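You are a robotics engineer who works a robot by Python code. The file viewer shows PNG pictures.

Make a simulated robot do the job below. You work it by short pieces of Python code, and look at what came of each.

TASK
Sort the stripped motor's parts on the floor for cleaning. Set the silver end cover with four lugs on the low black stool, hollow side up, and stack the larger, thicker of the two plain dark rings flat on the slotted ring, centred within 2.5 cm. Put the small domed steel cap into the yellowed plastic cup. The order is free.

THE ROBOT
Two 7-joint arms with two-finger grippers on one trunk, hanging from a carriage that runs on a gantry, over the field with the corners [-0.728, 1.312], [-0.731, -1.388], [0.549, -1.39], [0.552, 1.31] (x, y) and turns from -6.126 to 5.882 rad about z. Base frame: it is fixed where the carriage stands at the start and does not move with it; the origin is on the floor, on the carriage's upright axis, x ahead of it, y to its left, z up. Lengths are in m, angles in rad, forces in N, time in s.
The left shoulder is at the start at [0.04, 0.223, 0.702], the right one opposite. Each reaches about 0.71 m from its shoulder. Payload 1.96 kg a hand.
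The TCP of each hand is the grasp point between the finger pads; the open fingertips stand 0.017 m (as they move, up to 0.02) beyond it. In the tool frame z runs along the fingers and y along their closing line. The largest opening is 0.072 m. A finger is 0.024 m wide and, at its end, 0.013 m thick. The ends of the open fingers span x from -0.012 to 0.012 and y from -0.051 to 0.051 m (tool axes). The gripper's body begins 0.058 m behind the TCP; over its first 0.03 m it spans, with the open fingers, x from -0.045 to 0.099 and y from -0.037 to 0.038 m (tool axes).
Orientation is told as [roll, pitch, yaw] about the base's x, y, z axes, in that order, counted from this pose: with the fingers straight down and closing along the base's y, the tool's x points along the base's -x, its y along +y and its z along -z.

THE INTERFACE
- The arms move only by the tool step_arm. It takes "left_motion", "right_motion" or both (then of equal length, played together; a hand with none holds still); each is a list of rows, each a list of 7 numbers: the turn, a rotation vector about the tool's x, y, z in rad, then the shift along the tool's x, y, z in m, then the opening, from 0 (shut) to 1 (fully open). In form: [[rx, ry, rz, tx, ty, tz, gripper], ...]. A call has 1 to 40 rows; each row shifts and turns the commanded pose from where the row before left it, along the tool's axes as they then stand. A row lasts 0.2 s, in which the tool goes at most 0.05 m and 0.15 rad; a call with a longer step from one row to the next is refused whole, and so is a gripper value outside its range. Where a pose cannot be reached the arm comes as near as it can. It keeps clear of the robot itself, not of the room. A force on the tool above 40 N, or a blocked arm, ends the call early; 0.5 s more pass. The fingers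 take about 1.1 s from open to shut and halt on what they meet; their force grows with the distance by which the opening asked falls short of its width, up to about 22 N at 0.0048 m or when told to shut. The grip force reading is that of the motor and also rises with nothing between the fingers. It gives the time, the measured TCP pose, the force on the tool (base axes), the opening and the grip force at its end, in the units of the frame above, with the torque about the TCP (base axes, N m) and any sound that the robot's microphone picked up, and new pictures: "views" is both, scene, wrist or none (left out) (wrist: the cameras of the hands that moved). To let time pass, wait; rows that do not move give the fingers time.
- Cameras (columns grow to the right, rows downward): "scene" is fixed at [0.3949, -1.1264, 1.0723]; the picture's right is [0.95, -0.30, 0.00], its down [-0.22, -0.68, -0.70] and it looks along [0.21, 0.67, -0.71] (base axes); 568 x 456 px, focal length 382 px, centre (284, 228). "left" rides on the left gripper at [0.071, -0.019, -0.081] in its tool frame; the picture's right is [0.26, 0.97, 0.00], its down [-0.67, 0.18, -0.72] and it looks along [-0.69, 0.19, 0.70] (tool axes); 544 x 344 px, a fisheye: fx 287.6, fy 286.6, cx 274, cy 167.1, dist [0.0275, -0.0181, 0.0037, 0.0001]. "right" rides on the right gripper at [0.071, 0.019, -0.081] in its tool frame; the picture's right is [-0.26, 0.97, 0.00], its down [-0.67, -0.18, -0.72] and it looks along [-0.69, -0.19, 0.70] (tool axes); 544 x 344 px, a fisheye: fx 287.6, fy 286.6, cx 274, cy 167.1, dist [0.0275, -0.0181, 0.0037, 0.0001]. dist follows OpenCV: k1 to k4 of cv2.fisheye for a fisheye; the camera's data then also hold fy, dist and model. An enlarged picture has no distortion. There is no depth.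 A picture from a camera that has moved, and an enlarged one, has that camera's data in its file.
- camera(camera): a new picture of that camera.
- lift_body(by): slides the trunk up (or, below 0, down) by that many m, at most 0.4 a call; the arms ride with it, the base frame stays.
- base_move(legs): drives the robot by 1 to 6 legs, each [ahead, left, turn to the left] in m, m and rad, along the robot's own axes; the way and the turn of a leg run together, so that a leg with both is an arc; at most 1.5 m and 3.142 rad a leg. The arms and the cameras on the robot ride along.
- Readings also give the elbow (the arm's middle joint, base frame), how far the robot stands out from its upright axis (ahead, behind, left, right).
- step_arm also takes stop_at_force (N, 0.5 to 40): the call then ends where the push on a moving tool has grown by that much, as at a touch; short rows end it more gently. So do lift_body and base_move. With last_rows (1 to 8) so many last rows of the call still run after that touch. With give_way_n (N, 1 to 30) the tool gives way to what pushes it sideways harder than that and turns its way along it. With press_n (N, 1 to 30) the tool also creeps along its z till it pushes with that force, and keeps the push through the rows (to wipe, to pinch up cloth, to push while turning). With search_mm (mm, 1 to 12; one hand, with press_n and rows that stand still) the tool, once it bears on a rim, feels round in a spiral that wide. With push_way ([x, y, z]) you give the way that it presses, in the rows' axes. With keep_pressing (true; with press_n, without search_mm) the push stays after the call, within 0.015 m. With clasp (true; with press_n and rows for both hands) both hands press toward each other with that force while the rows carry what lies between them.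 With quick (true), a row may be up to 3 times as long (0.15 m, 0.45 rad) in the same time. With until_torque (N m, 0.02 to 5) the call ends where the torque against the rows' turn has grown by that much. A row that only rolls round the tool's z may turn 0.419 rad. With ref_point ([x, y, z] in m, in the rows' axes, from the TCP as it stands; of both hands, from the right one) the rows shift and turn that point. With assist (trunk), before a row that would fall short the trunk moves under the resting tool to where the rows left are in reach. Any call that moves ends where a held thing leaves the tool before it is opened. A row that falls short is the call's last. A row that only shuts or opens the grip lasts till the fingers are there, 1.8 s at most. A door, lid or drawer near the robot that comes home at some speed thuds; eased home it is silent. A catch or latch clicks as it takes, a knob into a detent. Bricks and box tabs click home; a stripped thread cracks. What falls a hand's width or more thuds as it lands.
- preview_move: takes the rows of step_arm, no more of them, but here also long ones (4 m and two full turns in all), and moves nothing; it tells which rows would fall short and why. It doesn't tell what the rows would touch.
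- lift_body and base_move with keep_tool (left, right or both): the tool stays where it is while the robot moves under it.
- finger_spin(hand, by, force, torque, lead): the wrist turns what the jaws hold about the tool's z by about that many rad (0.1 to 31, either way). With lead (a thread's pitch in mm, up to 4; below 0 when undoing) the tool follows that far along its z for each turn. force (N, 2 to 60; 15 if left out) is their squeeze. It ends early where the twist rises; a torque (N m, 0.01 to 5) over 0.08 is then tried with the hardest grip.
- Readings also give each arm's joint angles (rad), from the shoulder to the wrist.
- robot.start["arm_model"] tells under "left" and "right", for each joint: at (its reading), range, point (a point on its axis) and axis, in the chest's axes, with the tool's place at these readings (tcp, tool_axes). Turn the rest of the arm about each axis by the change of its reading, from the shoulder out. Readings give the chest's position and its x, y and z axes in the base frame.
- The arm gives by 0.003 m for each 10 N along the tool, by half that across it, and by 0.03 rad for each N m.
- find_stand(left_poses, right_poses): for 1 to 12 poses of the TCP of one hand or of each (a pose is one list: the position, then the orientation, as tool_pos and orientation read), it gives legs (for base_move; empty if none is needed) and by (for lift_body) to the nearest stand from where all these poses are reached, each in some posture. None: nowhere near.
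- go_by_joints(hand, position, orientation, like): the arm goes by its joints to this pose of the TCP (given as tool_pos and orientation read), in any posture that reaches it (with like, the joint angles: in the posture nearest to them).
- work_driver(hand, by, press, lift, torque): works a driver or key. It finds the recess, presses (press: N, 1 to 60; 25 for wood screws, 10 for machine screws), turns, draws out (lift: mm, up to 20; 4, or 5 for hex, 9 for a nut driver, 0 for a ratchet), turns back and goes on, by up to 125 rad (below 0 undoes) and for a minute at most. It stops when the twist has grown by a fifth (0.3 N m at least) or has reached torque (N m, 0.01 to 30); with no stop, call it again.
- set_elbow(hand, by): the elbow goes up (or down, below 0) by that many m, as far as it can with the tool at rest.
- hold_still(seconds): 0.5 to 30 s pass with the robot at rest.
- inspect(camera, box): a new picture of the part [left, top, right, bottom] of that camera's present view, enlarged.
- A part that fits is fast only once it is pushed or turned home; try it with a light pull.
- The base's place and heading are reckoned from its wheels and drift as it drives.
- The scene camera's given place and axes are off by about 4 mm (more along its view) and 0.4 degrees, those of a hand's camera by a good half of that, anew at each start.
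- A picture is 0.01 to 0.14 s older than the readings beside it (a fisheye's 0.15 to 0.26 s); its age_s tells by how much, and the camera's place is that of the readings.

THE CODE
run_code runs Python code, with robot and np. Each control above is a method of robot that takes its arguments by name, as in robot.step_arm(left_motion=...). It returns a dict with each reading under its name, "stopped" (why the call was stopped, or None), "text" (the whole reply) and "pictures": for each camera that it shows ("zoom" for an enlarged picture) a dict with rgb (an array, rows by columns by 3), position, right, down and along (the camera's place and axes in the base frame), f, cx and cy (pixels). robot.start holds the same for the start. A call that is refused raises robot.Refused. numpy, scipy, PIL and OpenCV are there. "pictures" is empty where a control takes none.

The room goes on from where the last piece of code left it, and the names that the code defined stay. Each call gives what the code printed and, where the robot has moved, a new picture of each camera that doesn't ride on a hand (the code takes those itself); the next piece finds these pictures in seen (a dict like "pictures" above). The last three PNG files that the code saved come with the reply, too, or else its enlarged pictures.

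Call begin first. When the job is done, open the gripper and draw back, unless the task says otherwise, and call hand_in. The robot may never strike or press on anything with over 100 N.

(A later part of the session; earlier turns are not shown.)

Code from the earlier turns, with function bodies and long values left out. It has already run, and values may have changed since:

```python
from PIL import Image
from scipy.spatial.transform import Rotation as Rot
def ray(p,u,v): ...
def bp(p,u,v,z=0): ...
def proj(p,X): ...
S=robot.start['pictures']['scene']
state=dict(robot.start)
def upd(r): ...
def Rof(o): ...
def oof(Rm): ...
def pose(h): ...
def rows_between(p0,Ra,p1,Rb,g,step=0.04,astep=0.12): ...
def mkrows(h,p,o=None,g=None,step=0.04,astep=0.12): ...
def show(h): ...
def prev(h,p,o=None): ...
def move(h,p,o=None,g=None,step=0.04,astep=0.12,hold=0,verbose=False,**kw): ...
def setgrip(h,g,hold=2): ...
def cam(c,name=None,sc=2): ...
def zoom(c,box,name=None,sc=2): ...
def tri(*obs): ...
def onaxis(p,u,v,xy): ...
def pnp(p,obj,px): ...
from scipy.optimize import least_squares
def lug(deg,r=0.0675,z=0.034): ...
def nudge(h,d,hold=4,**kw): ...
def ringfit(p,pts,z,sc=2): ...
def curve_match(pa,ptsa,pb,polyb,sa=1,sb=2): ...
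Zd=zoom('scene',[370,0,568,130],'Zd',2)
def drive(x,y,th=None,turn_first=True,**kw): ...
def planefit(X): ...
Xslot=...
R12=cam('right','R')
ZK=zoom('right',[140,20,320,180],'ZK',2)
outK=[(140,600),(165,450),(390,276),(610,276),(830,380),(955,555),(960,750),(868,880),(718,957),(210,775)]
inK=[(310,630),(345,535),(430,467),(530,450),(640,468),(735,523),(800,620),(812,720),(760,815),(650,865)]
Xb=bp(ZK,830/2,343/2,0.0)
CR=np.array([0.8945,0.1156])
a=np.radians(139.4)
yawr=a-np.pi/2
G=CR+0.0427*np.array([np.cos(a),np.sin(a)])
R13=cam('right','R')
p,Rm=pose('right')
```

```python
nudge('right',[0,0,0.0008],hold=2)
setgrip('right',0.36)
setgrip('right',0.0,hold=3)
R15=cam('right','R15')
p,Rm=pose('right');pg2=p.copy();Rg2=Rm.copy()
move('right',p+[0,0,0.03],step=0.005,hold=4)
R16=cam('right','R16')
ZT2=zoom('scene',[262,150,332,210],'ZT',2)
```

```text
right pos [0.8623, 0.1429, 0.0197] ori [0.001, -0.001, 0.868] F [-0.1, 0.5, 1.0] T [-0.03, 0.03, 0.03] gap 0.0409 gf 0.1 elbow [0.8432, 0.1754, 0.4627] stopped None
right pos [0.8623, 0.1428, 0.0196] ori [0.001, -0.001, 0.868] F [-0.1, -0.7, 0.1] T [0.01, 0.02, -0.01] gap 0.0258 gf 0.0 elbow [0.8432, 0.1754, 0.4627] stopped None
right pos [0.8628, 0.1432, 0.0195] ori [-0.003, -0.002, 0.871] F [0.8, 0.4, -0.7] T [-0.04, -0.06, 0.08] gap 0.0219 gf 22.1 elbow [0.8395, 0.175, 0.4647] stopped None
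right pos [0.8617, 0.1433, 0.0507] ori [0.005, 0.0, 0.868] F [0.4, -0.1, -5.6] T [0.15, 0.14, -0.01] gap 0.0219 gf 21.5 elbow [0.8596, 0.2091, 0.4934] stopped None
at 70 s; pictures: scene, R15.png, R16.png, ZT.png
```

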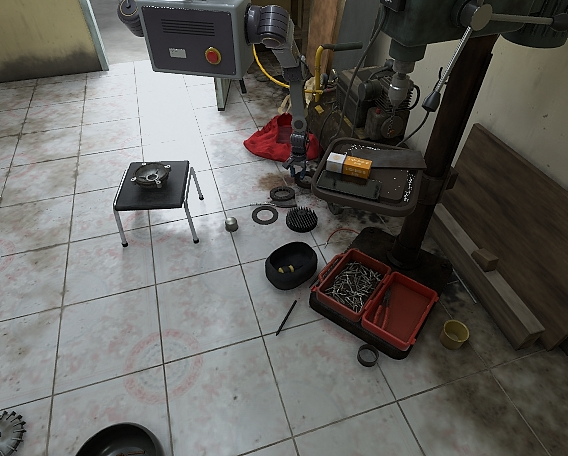

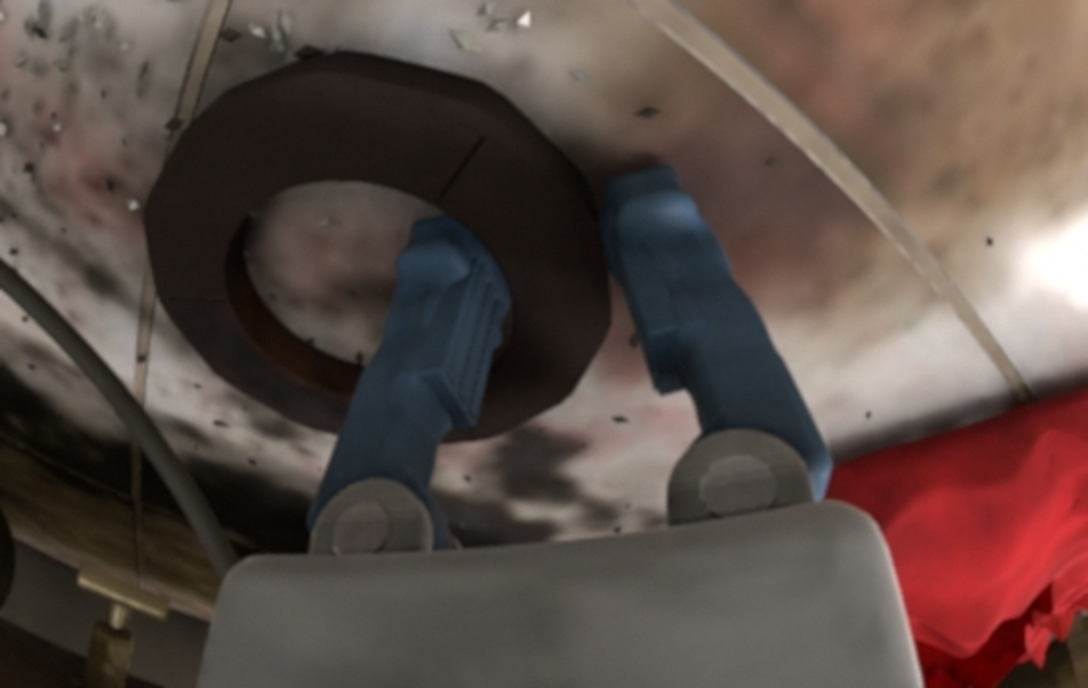

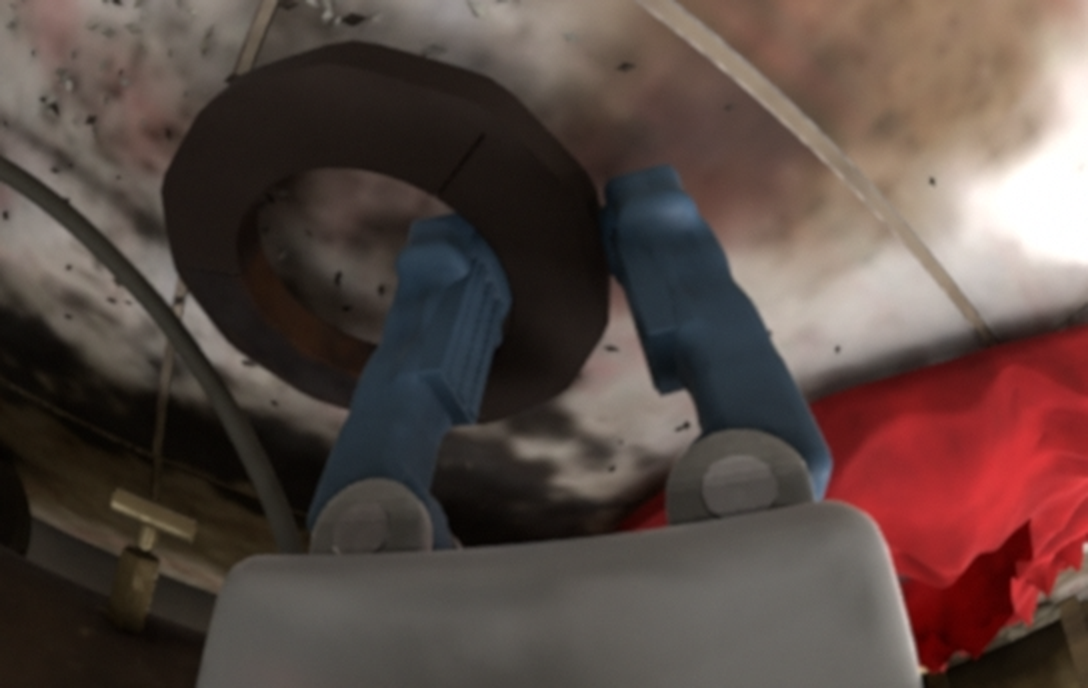

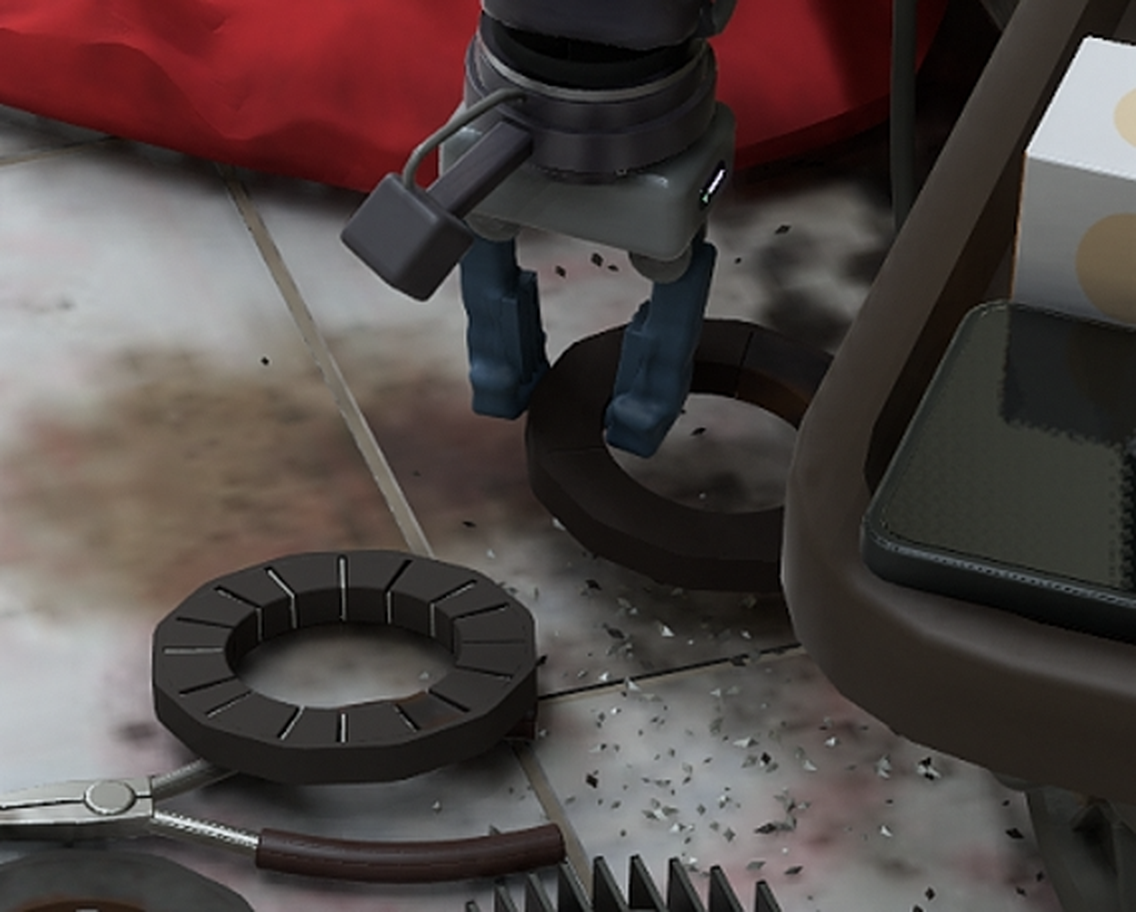

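```python
r=upd(robot.hold_still(seconds=1.5));show('right')
R17=cam('right')
print('change',np.abs(R17['rgb'].astype(float)-R16['rgb']).mean())
ZH=zoom('right',[70,10,320,230])
im=np.clip((ZH['rgb']/255.)**0.6*255*1.2,0,255).astype(np.uint8);Image.fromarray(im).resize((1088,1088),Image.LANCZOS).save('ZH.png')
print(ZH['rgb'].shape)
```

```text
right pos [0.8618, 0.1431, 0.0504] ori [-0.003, -0.007, 0.868] F [-0.6, 0.3, -5.3] T [0.14, 0.19, 0.01] gap 0.0219 gf 22.2 elbow [0.8577, 0.2073, 0.492] stopped None
change 3.9750252935476516
(544, 544, 3)
at 72 s; pictures: scene, ZH.png
```

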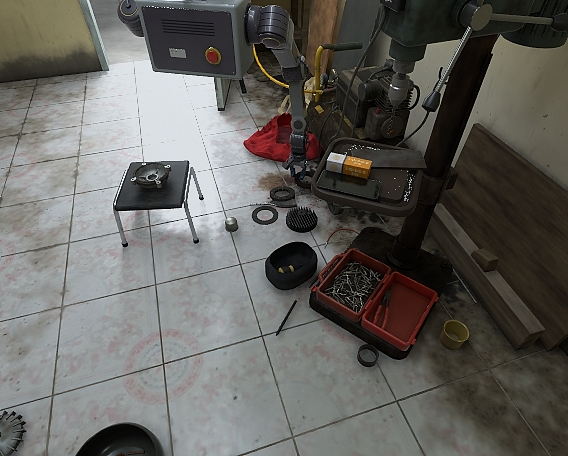

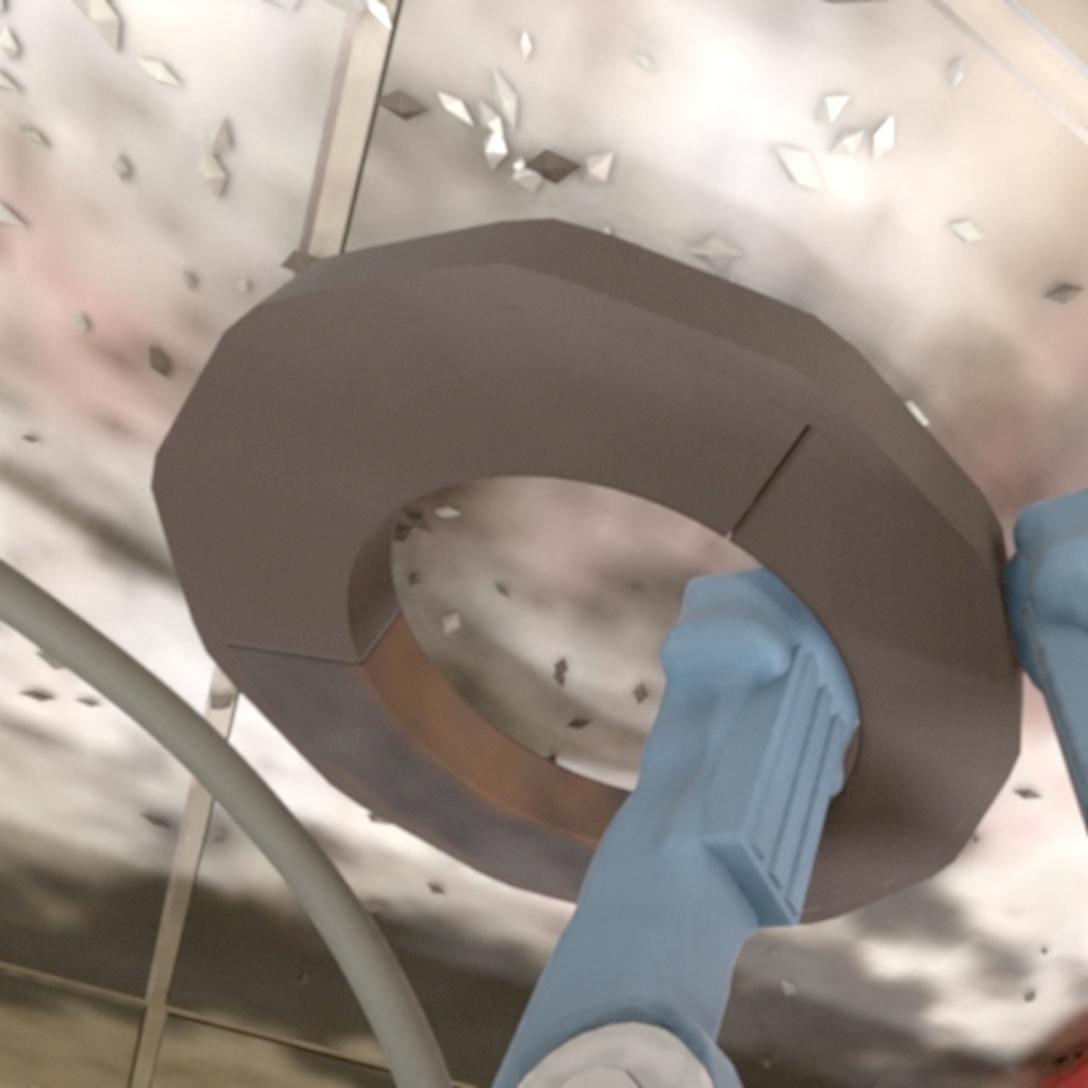

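```python
mk=[(833,433),(737,523),(173,600),(308,629),(610,276),(830,380),(960,750),(868,880)]
mh=[(808,426),(731,536),(230,646),(360,663),(505,263),(790,365),(1018,753),(950,863)]
obj=np.array([bp(ZK,u/2,v/2,0.011)-[*CR,0] for u,v in mk])
s=least_squares(pnp(ZH,obj,np.array(mh)/2),[0,0,0,*CR,0.025])
print(np.degrees(s.x[:3]),s.x[3:],s.fun)
p,Rm=pose('right')
Rr=Rot.from_rotvec(s.x[:3]).as_matrix()
nr_tool=Rm.T@Rr[:,2];or_tool=Rm.T@(s.x[3:]-p);print(nr_tool,or_tool,np.degrees(np.arccos(Rr[2,2])),Rr[:,2])
# slotted ring in the present odometry frame, from R12: slots 6..9
print([bp(R12,u/2,v/2,z) for u,v,z in [(719,31,0.017),(657,44,0.02),(584,36,0.023),(530,12,0.026)]])
print(Xslot[5:10])
```

```text
[ 4.2997  3.8487 -1.8648] [0.8906 0.1161 0.0259] [ 0.2401  0.649  -0.5714 -0.0896  0.5557 -0.9722 -1.1549  0.3588  0.2206
  0.6572 -0.2067 -0.2916  1.0565 -1.7386 -0.1554  1.2205]
[ 0.0085 -0.1023 -0.9947] [ 0.0022 -0.0394  0.0246] 5.770317206575668 [ 0.0658 -0.076   0.9949]
[array([0.7813, 0.1217, 0.017 ]), array([0.7975, 0.1118, 0.02  ]), array([0.8104, 0.0953, 0.023 ]), array([0.8152, 0.0797, 0.026 ])]
[[0.8017 0.1165 0.0081]
 [0.8165 0.0988 0.0104]
 [0.8206 0.0823 0.014 ]
 [0.8185 0.0613 0.0175]
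 [0.8086 0.0448 0.02  ]]
at 72 s; pictures: none, as the robot has not moved
```

```python
cs=np.array([0.7645,0.0735,0.021]);ns=np.array([0.002,0.168,0.986]);ns/=np.linalg.norm(ns)
p,Rm=pose('right')
n0=Rm@nr_tool;ax=np.cross(n0,ns);Rpl=Rot.from_rotvec(ax/np.linalg.norm(ax)*np.arcsin(np.linalg.norm(ax))).as_matrix()@Rm
ppl=cs-Rpl@or_tool;print(ppl,oof(Rpl))
move('right',p+[-0.005,0,0.035],step=0.008,hold=0)
move('right',ppl+[0,0,0.035],Rpl,step=0.008,astep=0.03,hold=4)
R18=cam('right','R')
ZT2=zoom('scene',[250,160,320,220],'ZT',2)
```

```text
[0.7341 0.1051 0.0364] [-0.2101  0.1388  0.8657]
right pos [0.8573, 0.1428, 0.0869] ori [-0.003, 0.001, 0.867] F [0.5, -0.2, -4.6] T [0.15, 0.17, -0.03] gap 0.022 gf 22.1 elbow [0.8668, 0.2303, 0.5191] stopped None
right pos [0.7336, 0.1048, 0.0696] ori [-0.208, 0.133, 0.868] F [-0.3, 1.3, -4.4] T [0.18, 0.17, -0.01] gap 0.022 gf 22.5 elbow [0.7876, 0.2367, 0.4857] stopped None
at 77 s; pictures: scene, R.png, ZT.png
```

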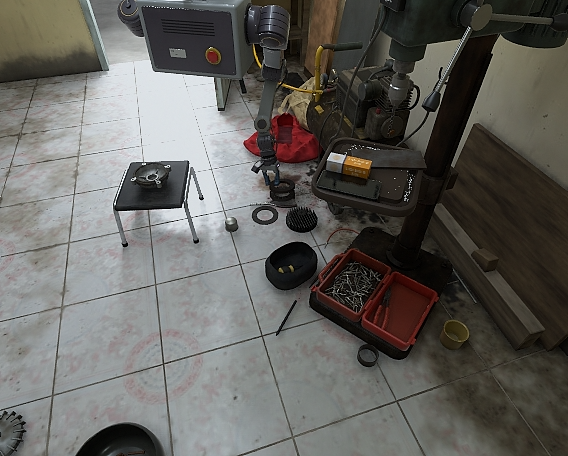

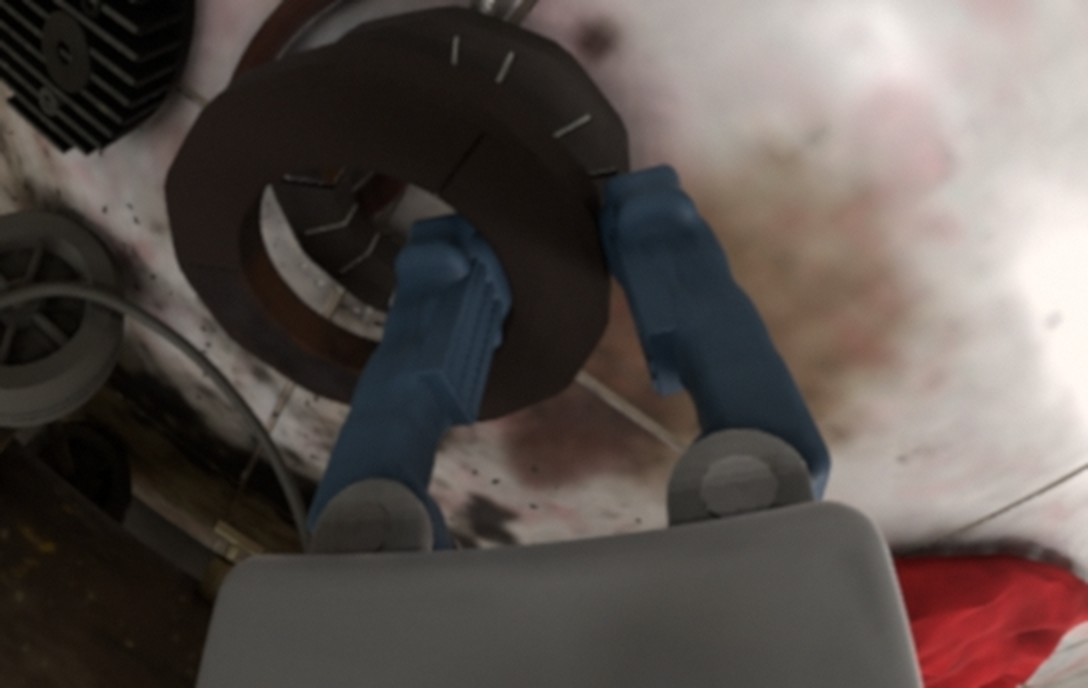

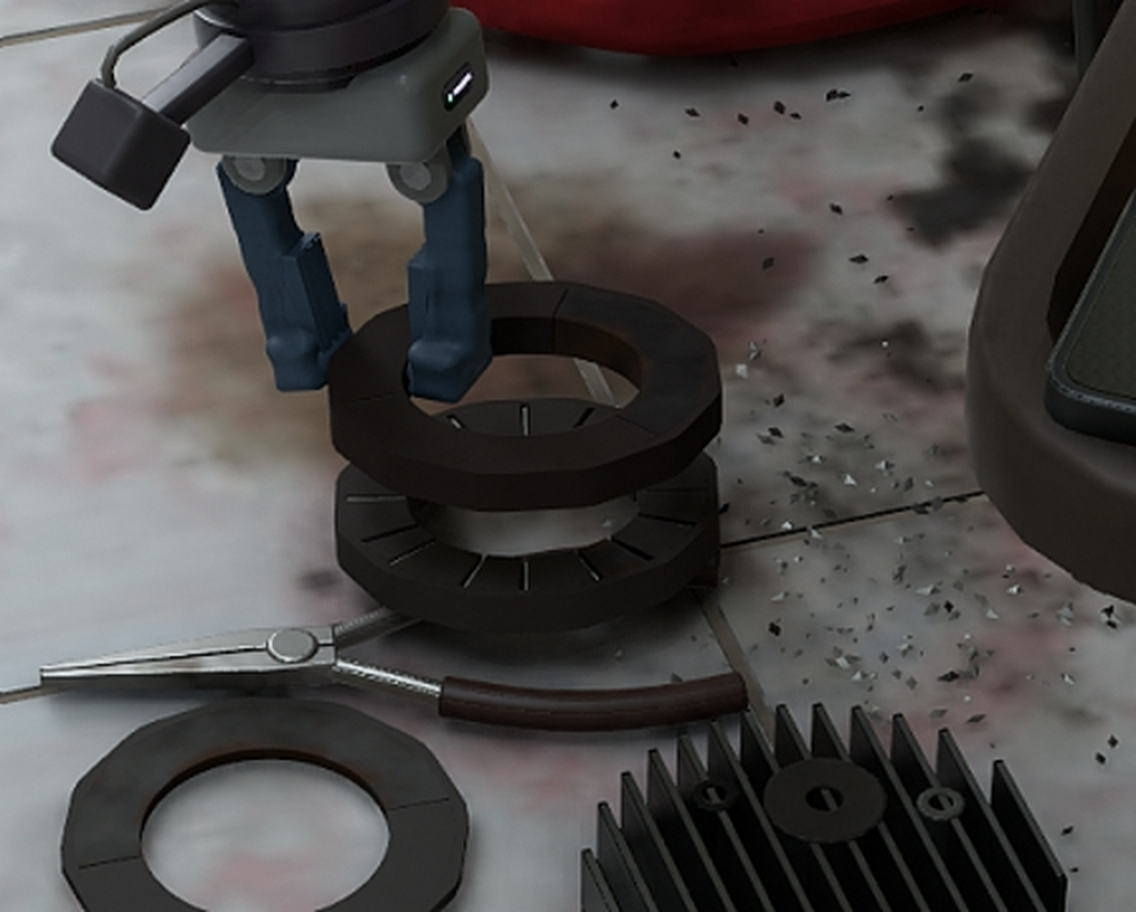

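```python
def bpl(p,u,v,c,n):
    o,d=ray(p,u,v);return o+d*((c-o)@n)/(d@n)
X=np.array([bpl(R18,u/2,v/2,cs,ns) for u,v in [(456,37),(513,53),(590,117),(614,171),(307,233),(342,271),(286,177)]])
A=np.c_[2*X[:,:2],np.ones(len(X))];s_=np.linalg.lstsq(A,(X[:,:2]**2).sum(1),rcond=None)[0];print(s_[:2],np.sqrt(s_[2]+s_[0]**2+s_[1]**2))
p,Rm=pose('right');print('ring centre',p+Rm@or_tool,Rm@nr_tool)
d=s_[:2]-cs[:2]
if np.linalg.norm(d)<0.006:
    tgt=ppl+[*d,0]
    move('right',tgt+[0,0,0.012],step=0.005,hold=3,stop_at_force=6)
    ZT2=zoom('scene',[250,160,320,220],'ZT',2)
    R18=cam('right','R')
```

```text
[0.7638 0.0758] 0.04859667544557233
ring centre [0.7641 0.0734 0.0541] [-0.0005  0.1623  0.9867]
right pos [0.7333, 0.1069, 0.0496] ori [-0.208, 0.133, 0.868] F [0.0, -0.5, -5.1] T [0.15, 0.14, 0.01] gap 0.022 gf 22.0 elbow [0.7796, 0.2183, 0.4734] stopped None
at 79 s; pictures: scene, ZT.png, R.png
```

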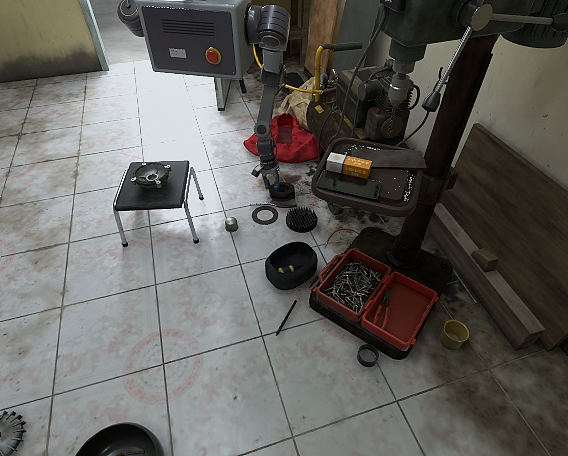

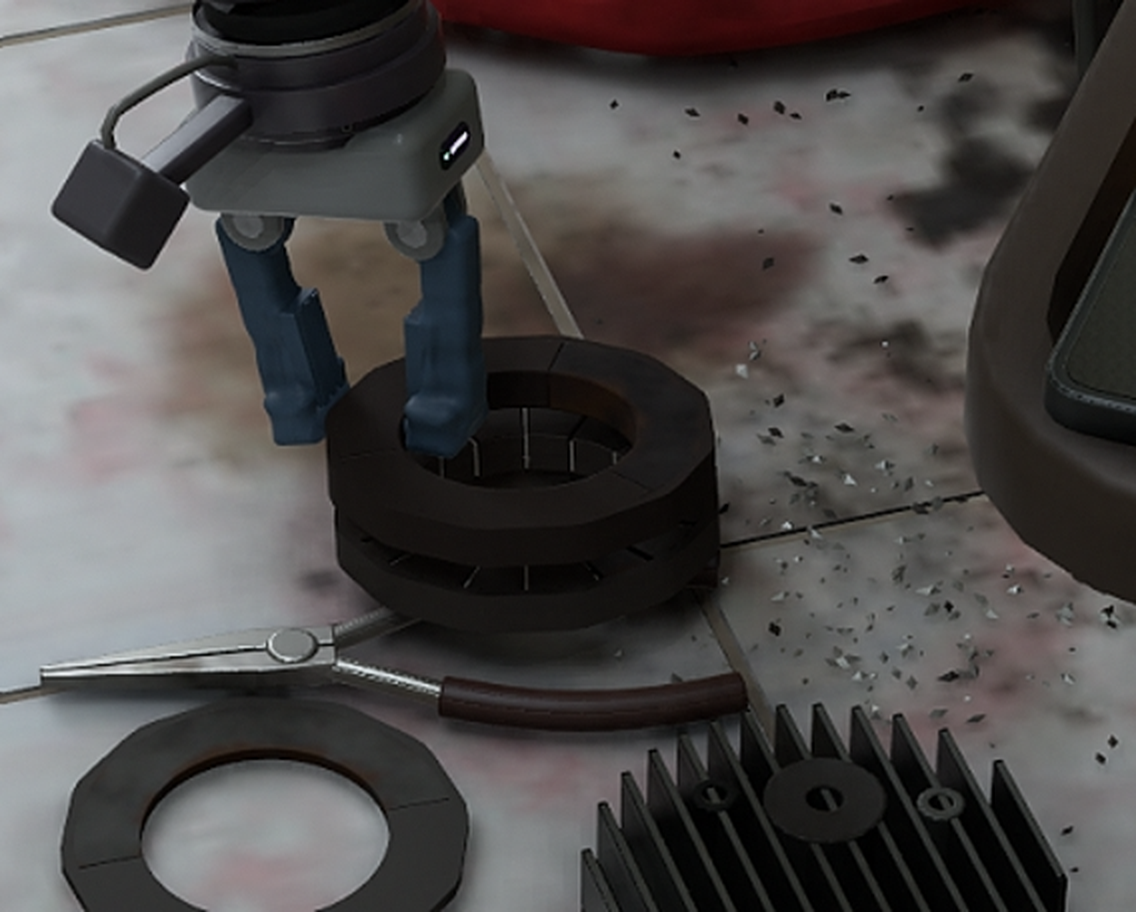

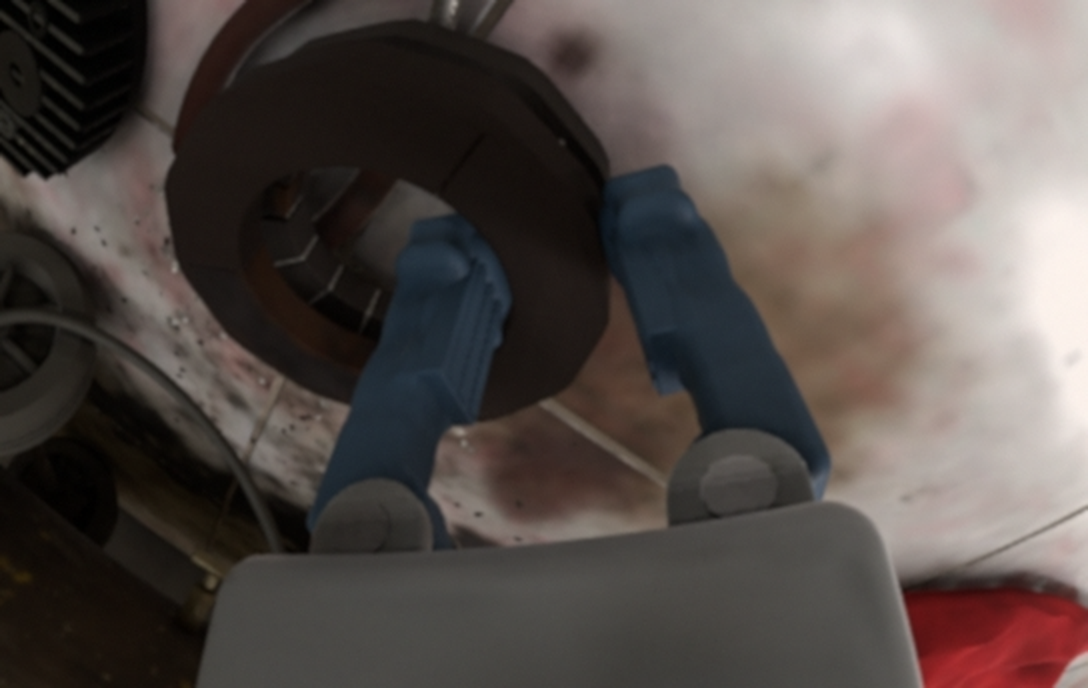

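```python
p,Rm=pose('right')
r=move('right',p+[0.002,0,-0.006],step=0.002,hold=2,stop_at_force=4)
for i in range(12):
    nudge('right',[0,0,-0.0012],hold=3)
    if state['right_contact_force'][2]>-1.2: break
ZT2=zoom('scene',[250,160,320,220],'ZT',2)
R18=cam('right','R')
```

```text
right pos [0.7349, 0.1078, 0.0426] ori [-0.208, 0.133, 0.868] F [0.1, 0.2, -4.6] T [0.16, 0.15, 0.02] gap 0.022 gf 22.2 elbow [0.7771, 0.2174, 0.47] stopped None
right pos [0.7349, 0.1088, 0.0406] ori [-0.208, 0.133, 0.868] F [0.1, -0.1, -5.1] T [0.17, 0.18, -0.02] gap 0.022 gf 22.1 elbow [0.7738, 0.2178, 0.4663] stopped None
right pos [0.7354, 0.108, 0.0391] ori [-0.208, 0.133, 0.868] F [0.3, -0.2, -5.1] T [0.16, 0.19, 0.0] gap 0.022 gf 22.4 elbow [0.7774, 0.2145, 0.4681] stopped None
right pos [0.7354, 0.1081, 0.0391] ori [-0.208, 0.133, 0.868] F [0.3, -1.1, -5.5] T [0.14, 0.17, 0.0] gap 0.022 gf 21.7 elbow [0.7774, 0.2145, 0.4681] stopped None
right pos [0.736, 0.1091, 0.0374] ori [-0.211, 0.13, 0.869] F [0.5, 0.3, -3.9] T [0.14, 0.06, 0.05] gap 0.022 gf 22.2 elbow [0.7744, 0.215, 0.4656] stopped None
right pos [0.7366, 0.1087, 0.0373] ori [-0.211, 0.13, 0.869] F [0.7, 0.5, -3.5] T [0.11, 0.04, 0.05] gap 0.022 gf 21.8 elbow [0.7728, 0.2116, 0.4655] stopped None
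right pos [0.7365, 0.1088, 0.0371] ori [-0.213, 0.131, 0.87] F [0.6, 0.8, 3.2] T [0.03, 0.0, 0.04] gap 0.022 gf 21.9 elbow [0.776, 0.2127, 0.4646] stopped None
at 86 s; pictures: scene, ZT.png, R.png
```

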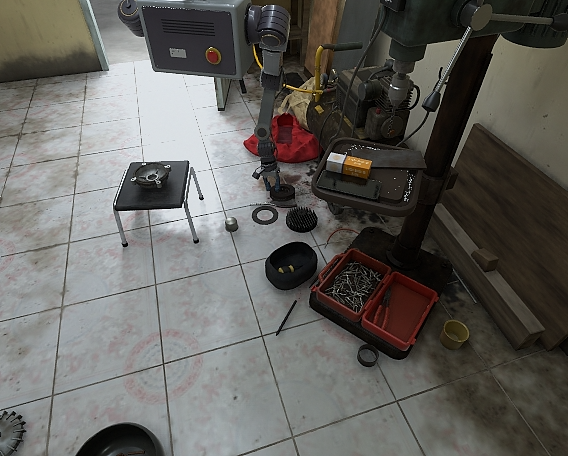

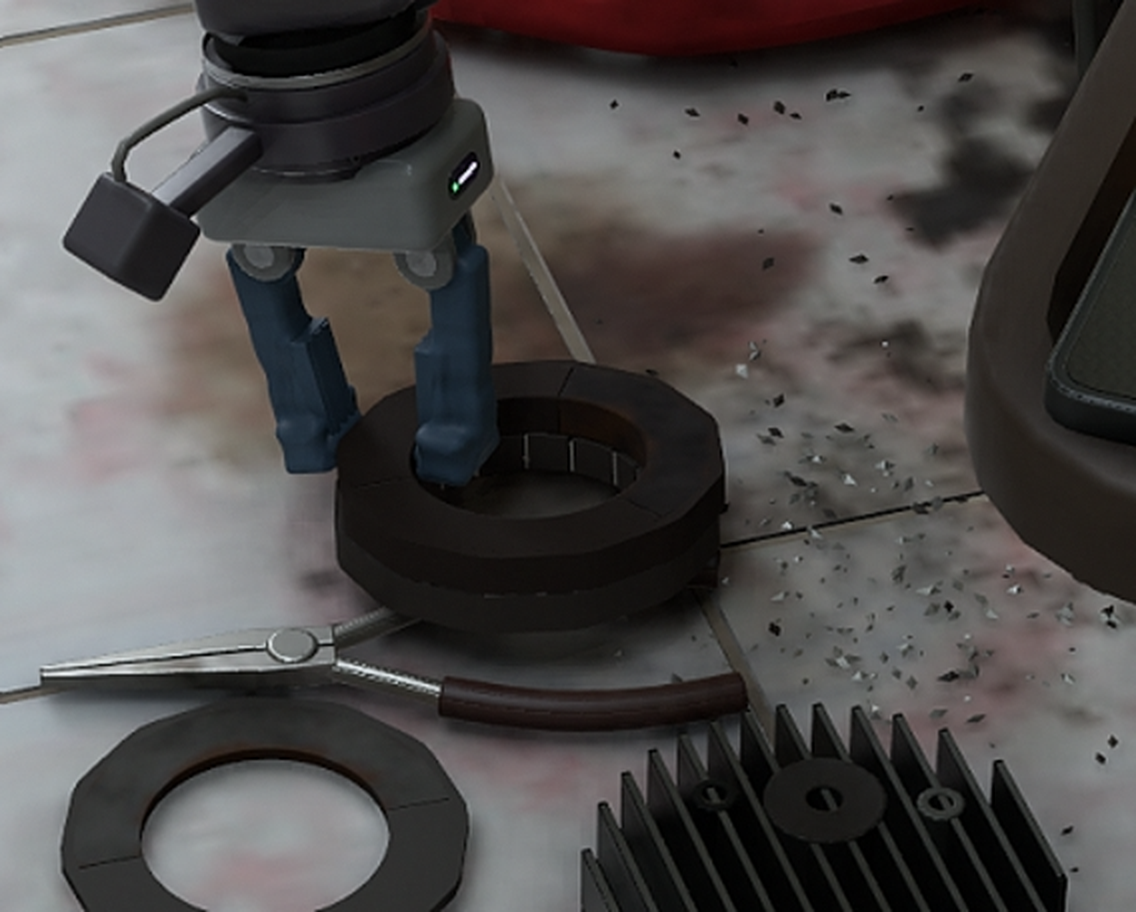

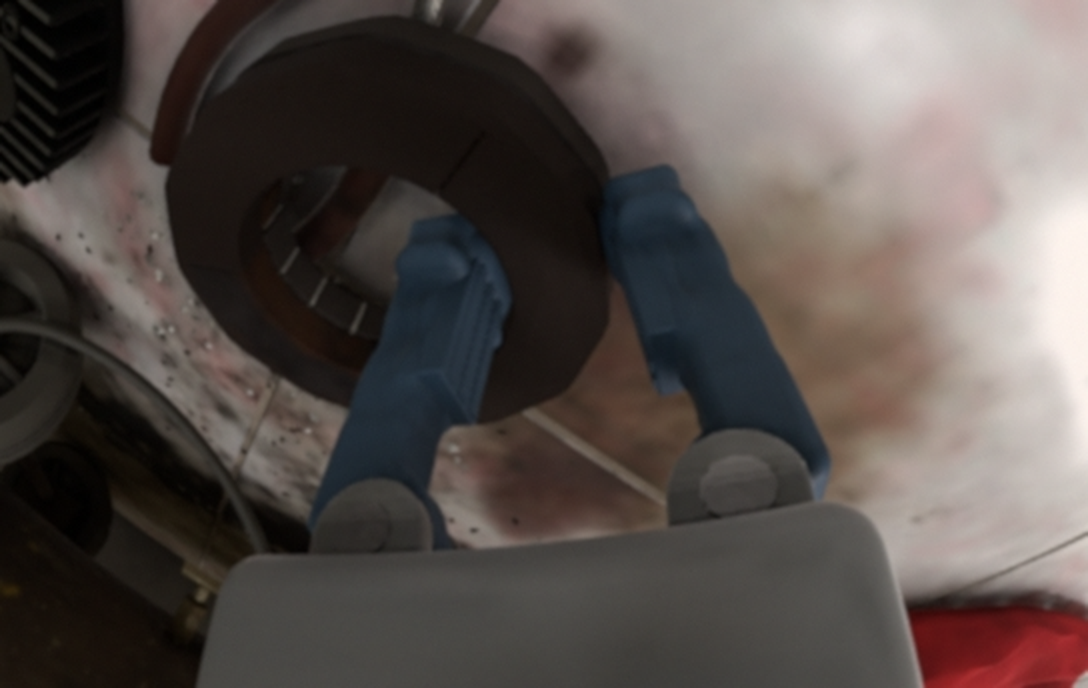

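```python
setgrip('right',0.4)
setgrip('right',0.54)
p,Rm=pose('right')
move('right',p-0.04*Rm[:,2],step=0.008,hold=1,stop_at_force=6)
move('right',[0.70,0.075,0.14],[0,0.15,0.3],g=1.0,step=0.02,hold=3)
ZT2=zoom('scene',[250,160,320,220],'ZT',2)
R19=cam('right','R')
```

```text
right pos [0.7364, 0.1083, 0.0372] ori [-0.212, 0.132, 0.87] F [0.7, 0.0, -0.1] T [-0.02, 0.0, 0.0] gap 0.0284 gf 0.2 elbow [0.776, 0.2127, 0.4646] stopped None
right pos [0.7364, 0.1082, 0.0371] ori [-0.212, 0.132, 0.87] F [-0.1, 0.6, 0.4] T [0.0, 0.0, 0.01] gap 0.039 gf 0.1 elbow [0.776, 0.2127, 0.4646] stopped None
right pos [0.7323, 0.1156, 0.0736] ori [-0.212, 0.132, 0.87] F [0.2, 0.1, -0.9] T [0.02, 0.0, 0.0] gap 0.039 gf 0.0 elbow [0.7841, 0.2417, 0.4894] stopped None
right pos [0.7016, 0.0772, 0.1415] ori [-0.002, 0.152, 0.297] F [0.3, 0.1, -0.3] T [-0.05, 0.02, -0.01] gap 0.0722 gf 0.1 elbow [0.8632, 0.2213, 0.5073] stopped None
at 93 s; pictures: scene, ZT.png, R.png
```

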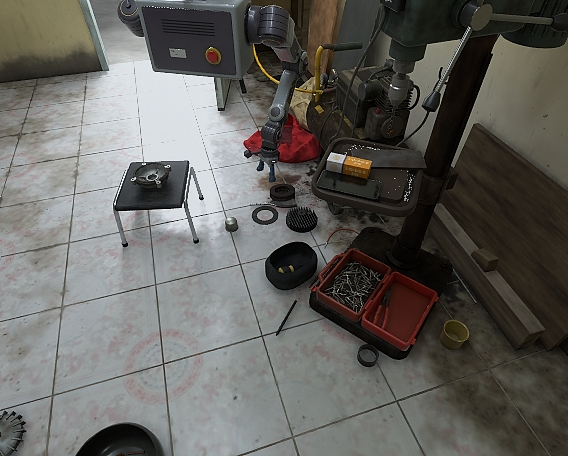

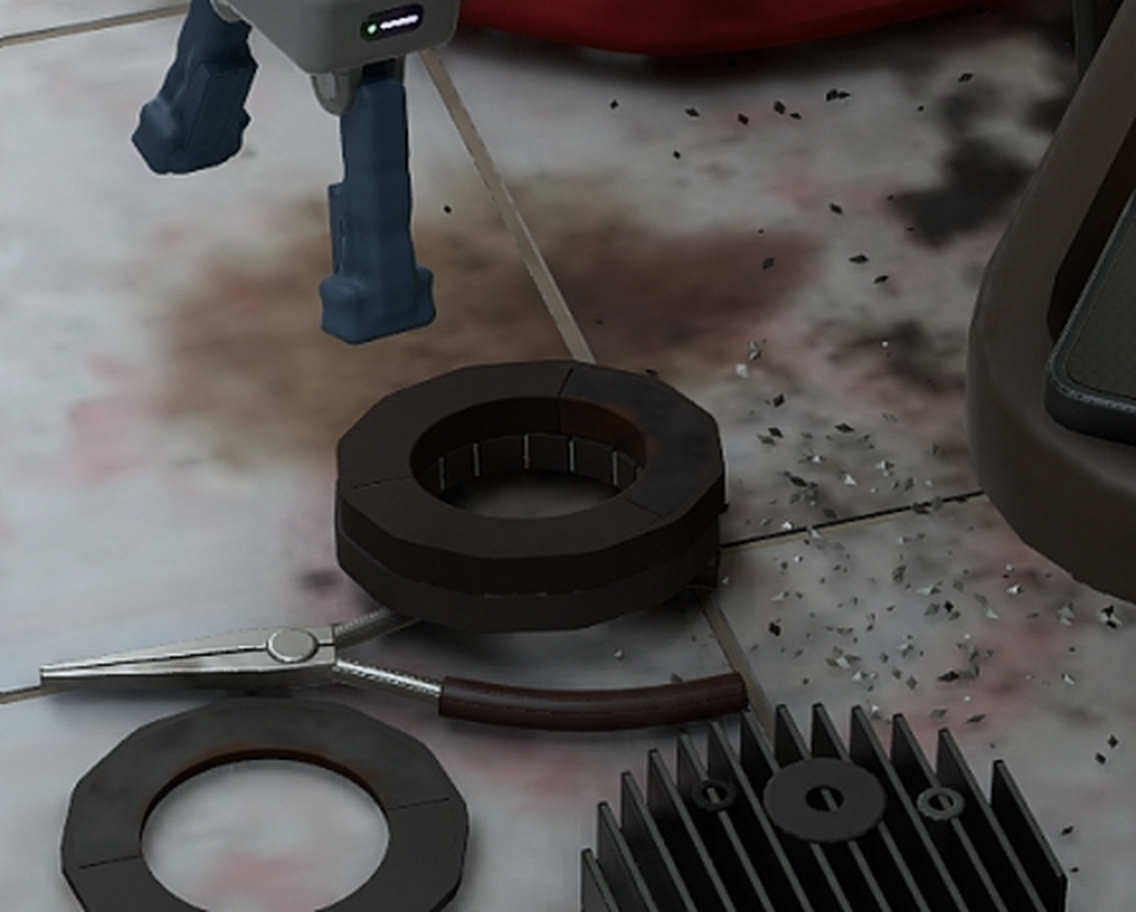

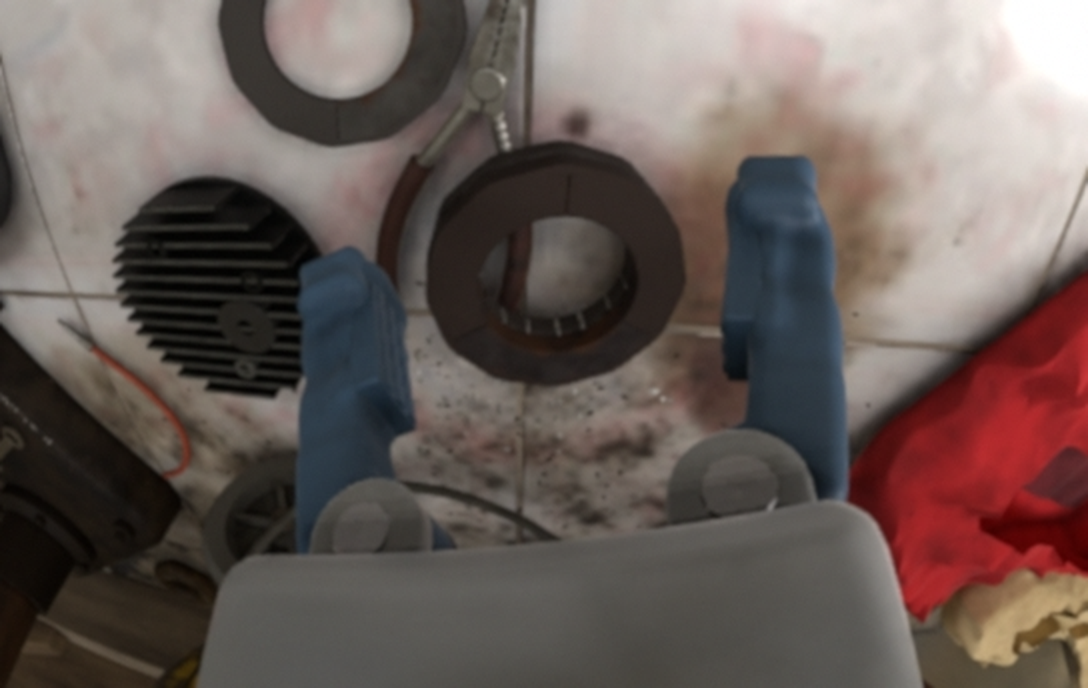

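```python
move('right',[0.73,0.10,0.17],[0,0,1.06],step=0.03,hold=1)
r=upd(robot.lift_body(by=0.22))
drive(0.22,0.05,np.radians(-20),turn_first=False)
def rel(x,y,z):
    c=np.array(state['chest position']);A=np.array(state['chest axes']).T
    return c+A@np.array([x,y,z])
th=state['robot x, y, heading'][2]
move('right',rel(0.27,-0.2,-0.32),[0,-0.45,th+0.1],hold=2)
R20=cam('right','R');L20=cam('left','L')
```

```text
right pos [0.7282, 0.1007, 0.1682] ori [0.005, 0.003, 1.058] F [0.1, -0.2, -0.1] T [0.0, 0.0, 0.01] gap 0.0722 gf 0.1 elbow [0.8172, 0.2777, 0.5369] stopped None
base [0.2254, 0.0577, -0.341] stopped None
left pos [0.6362, 0.0738, 0.6454] ori [0.0, 0.002, -0.34] F [0.3, 0.5, 0.0] T [0.02, -0.01, -0.02] gap 0.0718 gf 0.2 elbow [0.538, 0.1684, 1.0543] stopped None
right pos [0.2146, -0.1504, 0.3888] ori [0.004, 0.002, -0.34] F [0.7, 0.8, 0.0] T [0.0, -0.01, 0.02] gap 0.0722 gf 0.0 elbow [0.4014, -0.2042, 0.7536] stopped None
right pos [0.4136, -0.2219, 0.5849] ori [-0.004, -0.451, -0.238] F [0.2, 0.3, 0.0] T [0.02, 0.01, 0.0] gap 0.0722 gf 0.1 elbow [0.4247, -0.2232, 1.0015] stopped None
at 105 s; pictures: scene, R.png, L.png
```

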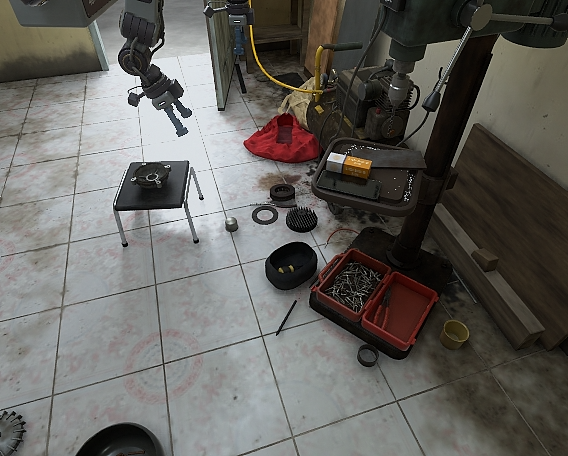

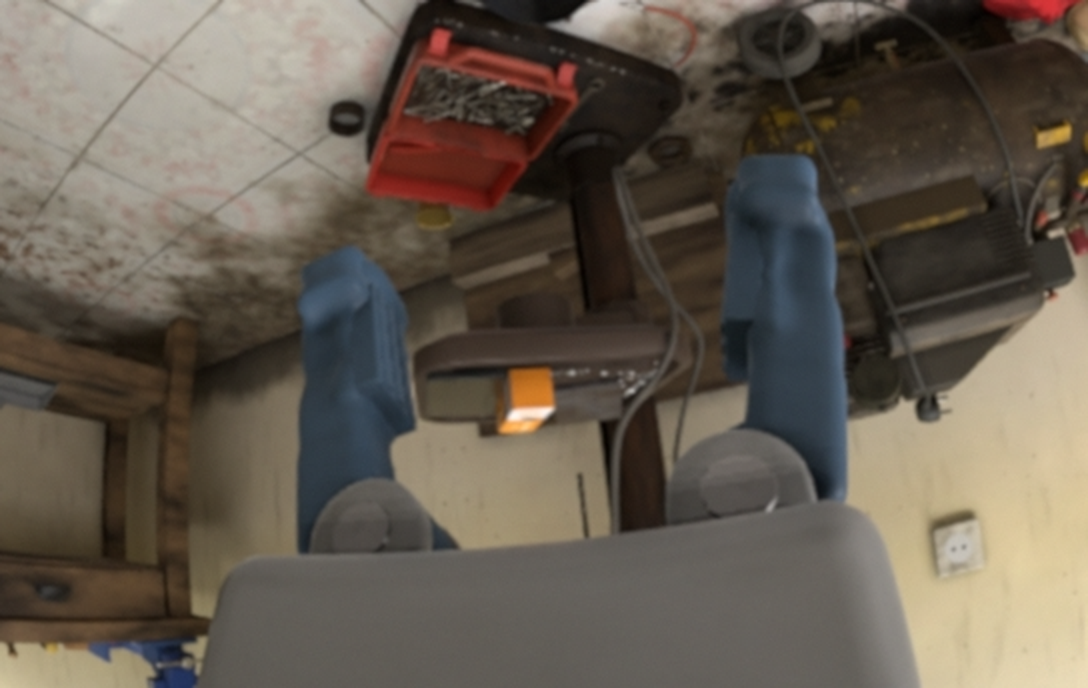

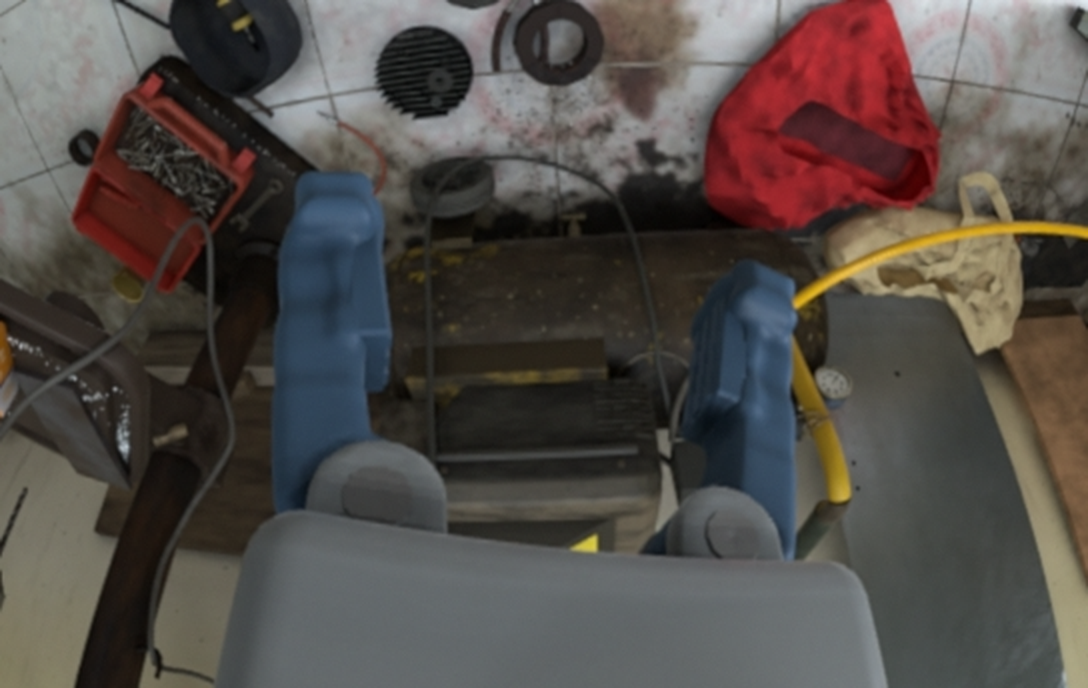

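```python
move('right',rel(0.33,-0.24,-0.22),[0,-1.0,th-0.1],hold=2)
R21=cam('right','R')
print('bench leg',bp(R20,183/2,322/2,0))
```

```text
right pos [0.4188, -0.2292, 0.5965] ori [-0.009, -0.515, -0.259] F [-0.2, -0.3, 0.0] T [0.0, 0.03, 0.01] gap 0.0722 gf 0.2 elbow [0.4244, -0.2232, 1.0099] stopped None
bench leg [ 1.0663 -1.6876  0.    ]
at 106 s; pictures: scene, R.png
```

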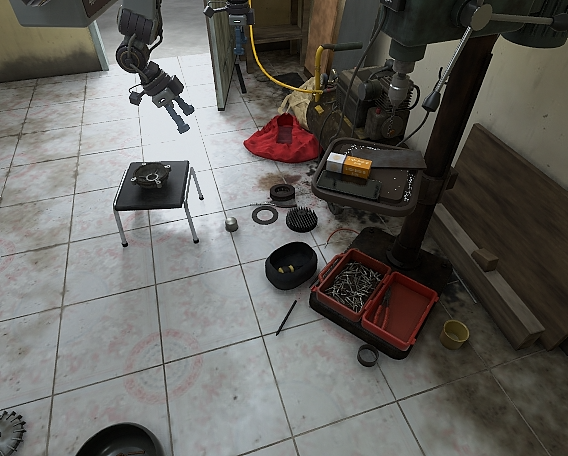

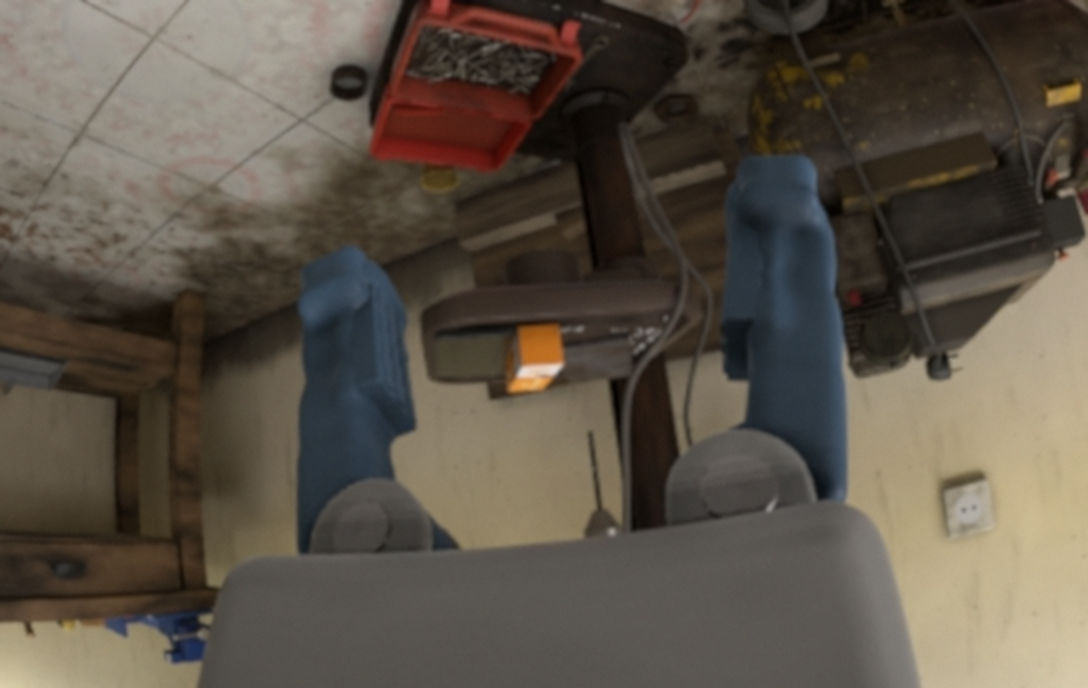

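```python
print(state['right_joint angles'])
prev('right',rel(0.33,-0.24,-0.22),[0,-1.0,th-0.1])
prev('right',rel(0.40,-0.22,-0.32),[0,-1.0,th-0.1])
print(rel(0.40,-0.22,-0.32))
print('drill tip',tri((R21,591/2,433/2),(Zd,105/2,780/2)),'box',tri((R21,512/2,392/2),(S,343,155)),tri((R21,560/2,326/2),(S,328,171)))
```

```text
[2.086, -0.091, 0.037, 2.51, 0.01, 0.941, 0.028]
right hand would fall short: row 1, 2, 3, 4 (row 1: joint 4 at its end (1 is at the shoulder); short by 0.02 m and 0.087 rad; the last pose is in reach with the trunk moved by 0.05 m; with assist the robot looks for a place from which the rows are in reach)
every row is in reach
[ 0.5303 -0.2841  0.5839]
drill tip (array([ 0.8833, -0.4273,  0.5727]), [0.0038, 0.0038]) box (array([ 0.7598, -0.44  ,  0.5431]), [0.0033, 0.0033]) (array([ 0.752 , -0.3914,  0.4824]), [0.013, 0.013])
at 106 s; pictures: scene
```

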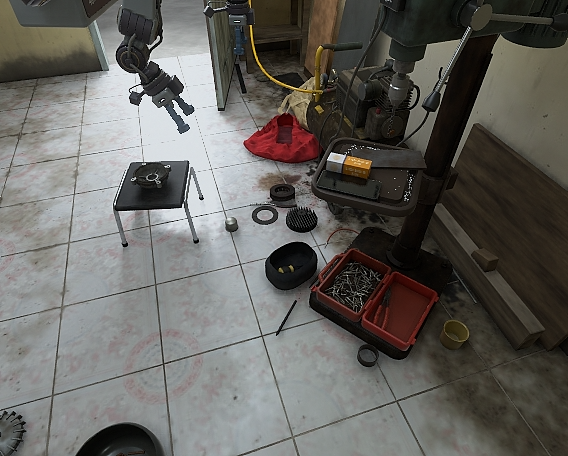

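```python
move('right',rel(0.39,-0.22,-0.32),[0,-1.05,th-0.3],hold=2)
R21=cam('right','R')
print('tray',[bp(S,u,v,0.48) for u,v in [(312,183),(335,139),(420,150),(412,208)]])
```

```text
right pos [0.5236, -0.2805, 0.5829] ori [0.011, -1.049, -0.648] F [-0.1, 0.5, 1.1] T [0.0, 0.02, 0.02] gap 0.0722 gf 0.2 elbow [0.4513, -0.1691, 0.8929] stopped None
tray [array([ 0.6854, -0.4398,  0.48  ]), array([ 0.8173, -0.2735,  0.48  ]), array([ 1.017 , -0.3945,  0.48  ]), array([ 0.8723, -0.5952,  0.48  ])]
at 108 s; pictures: scene, R.png
```

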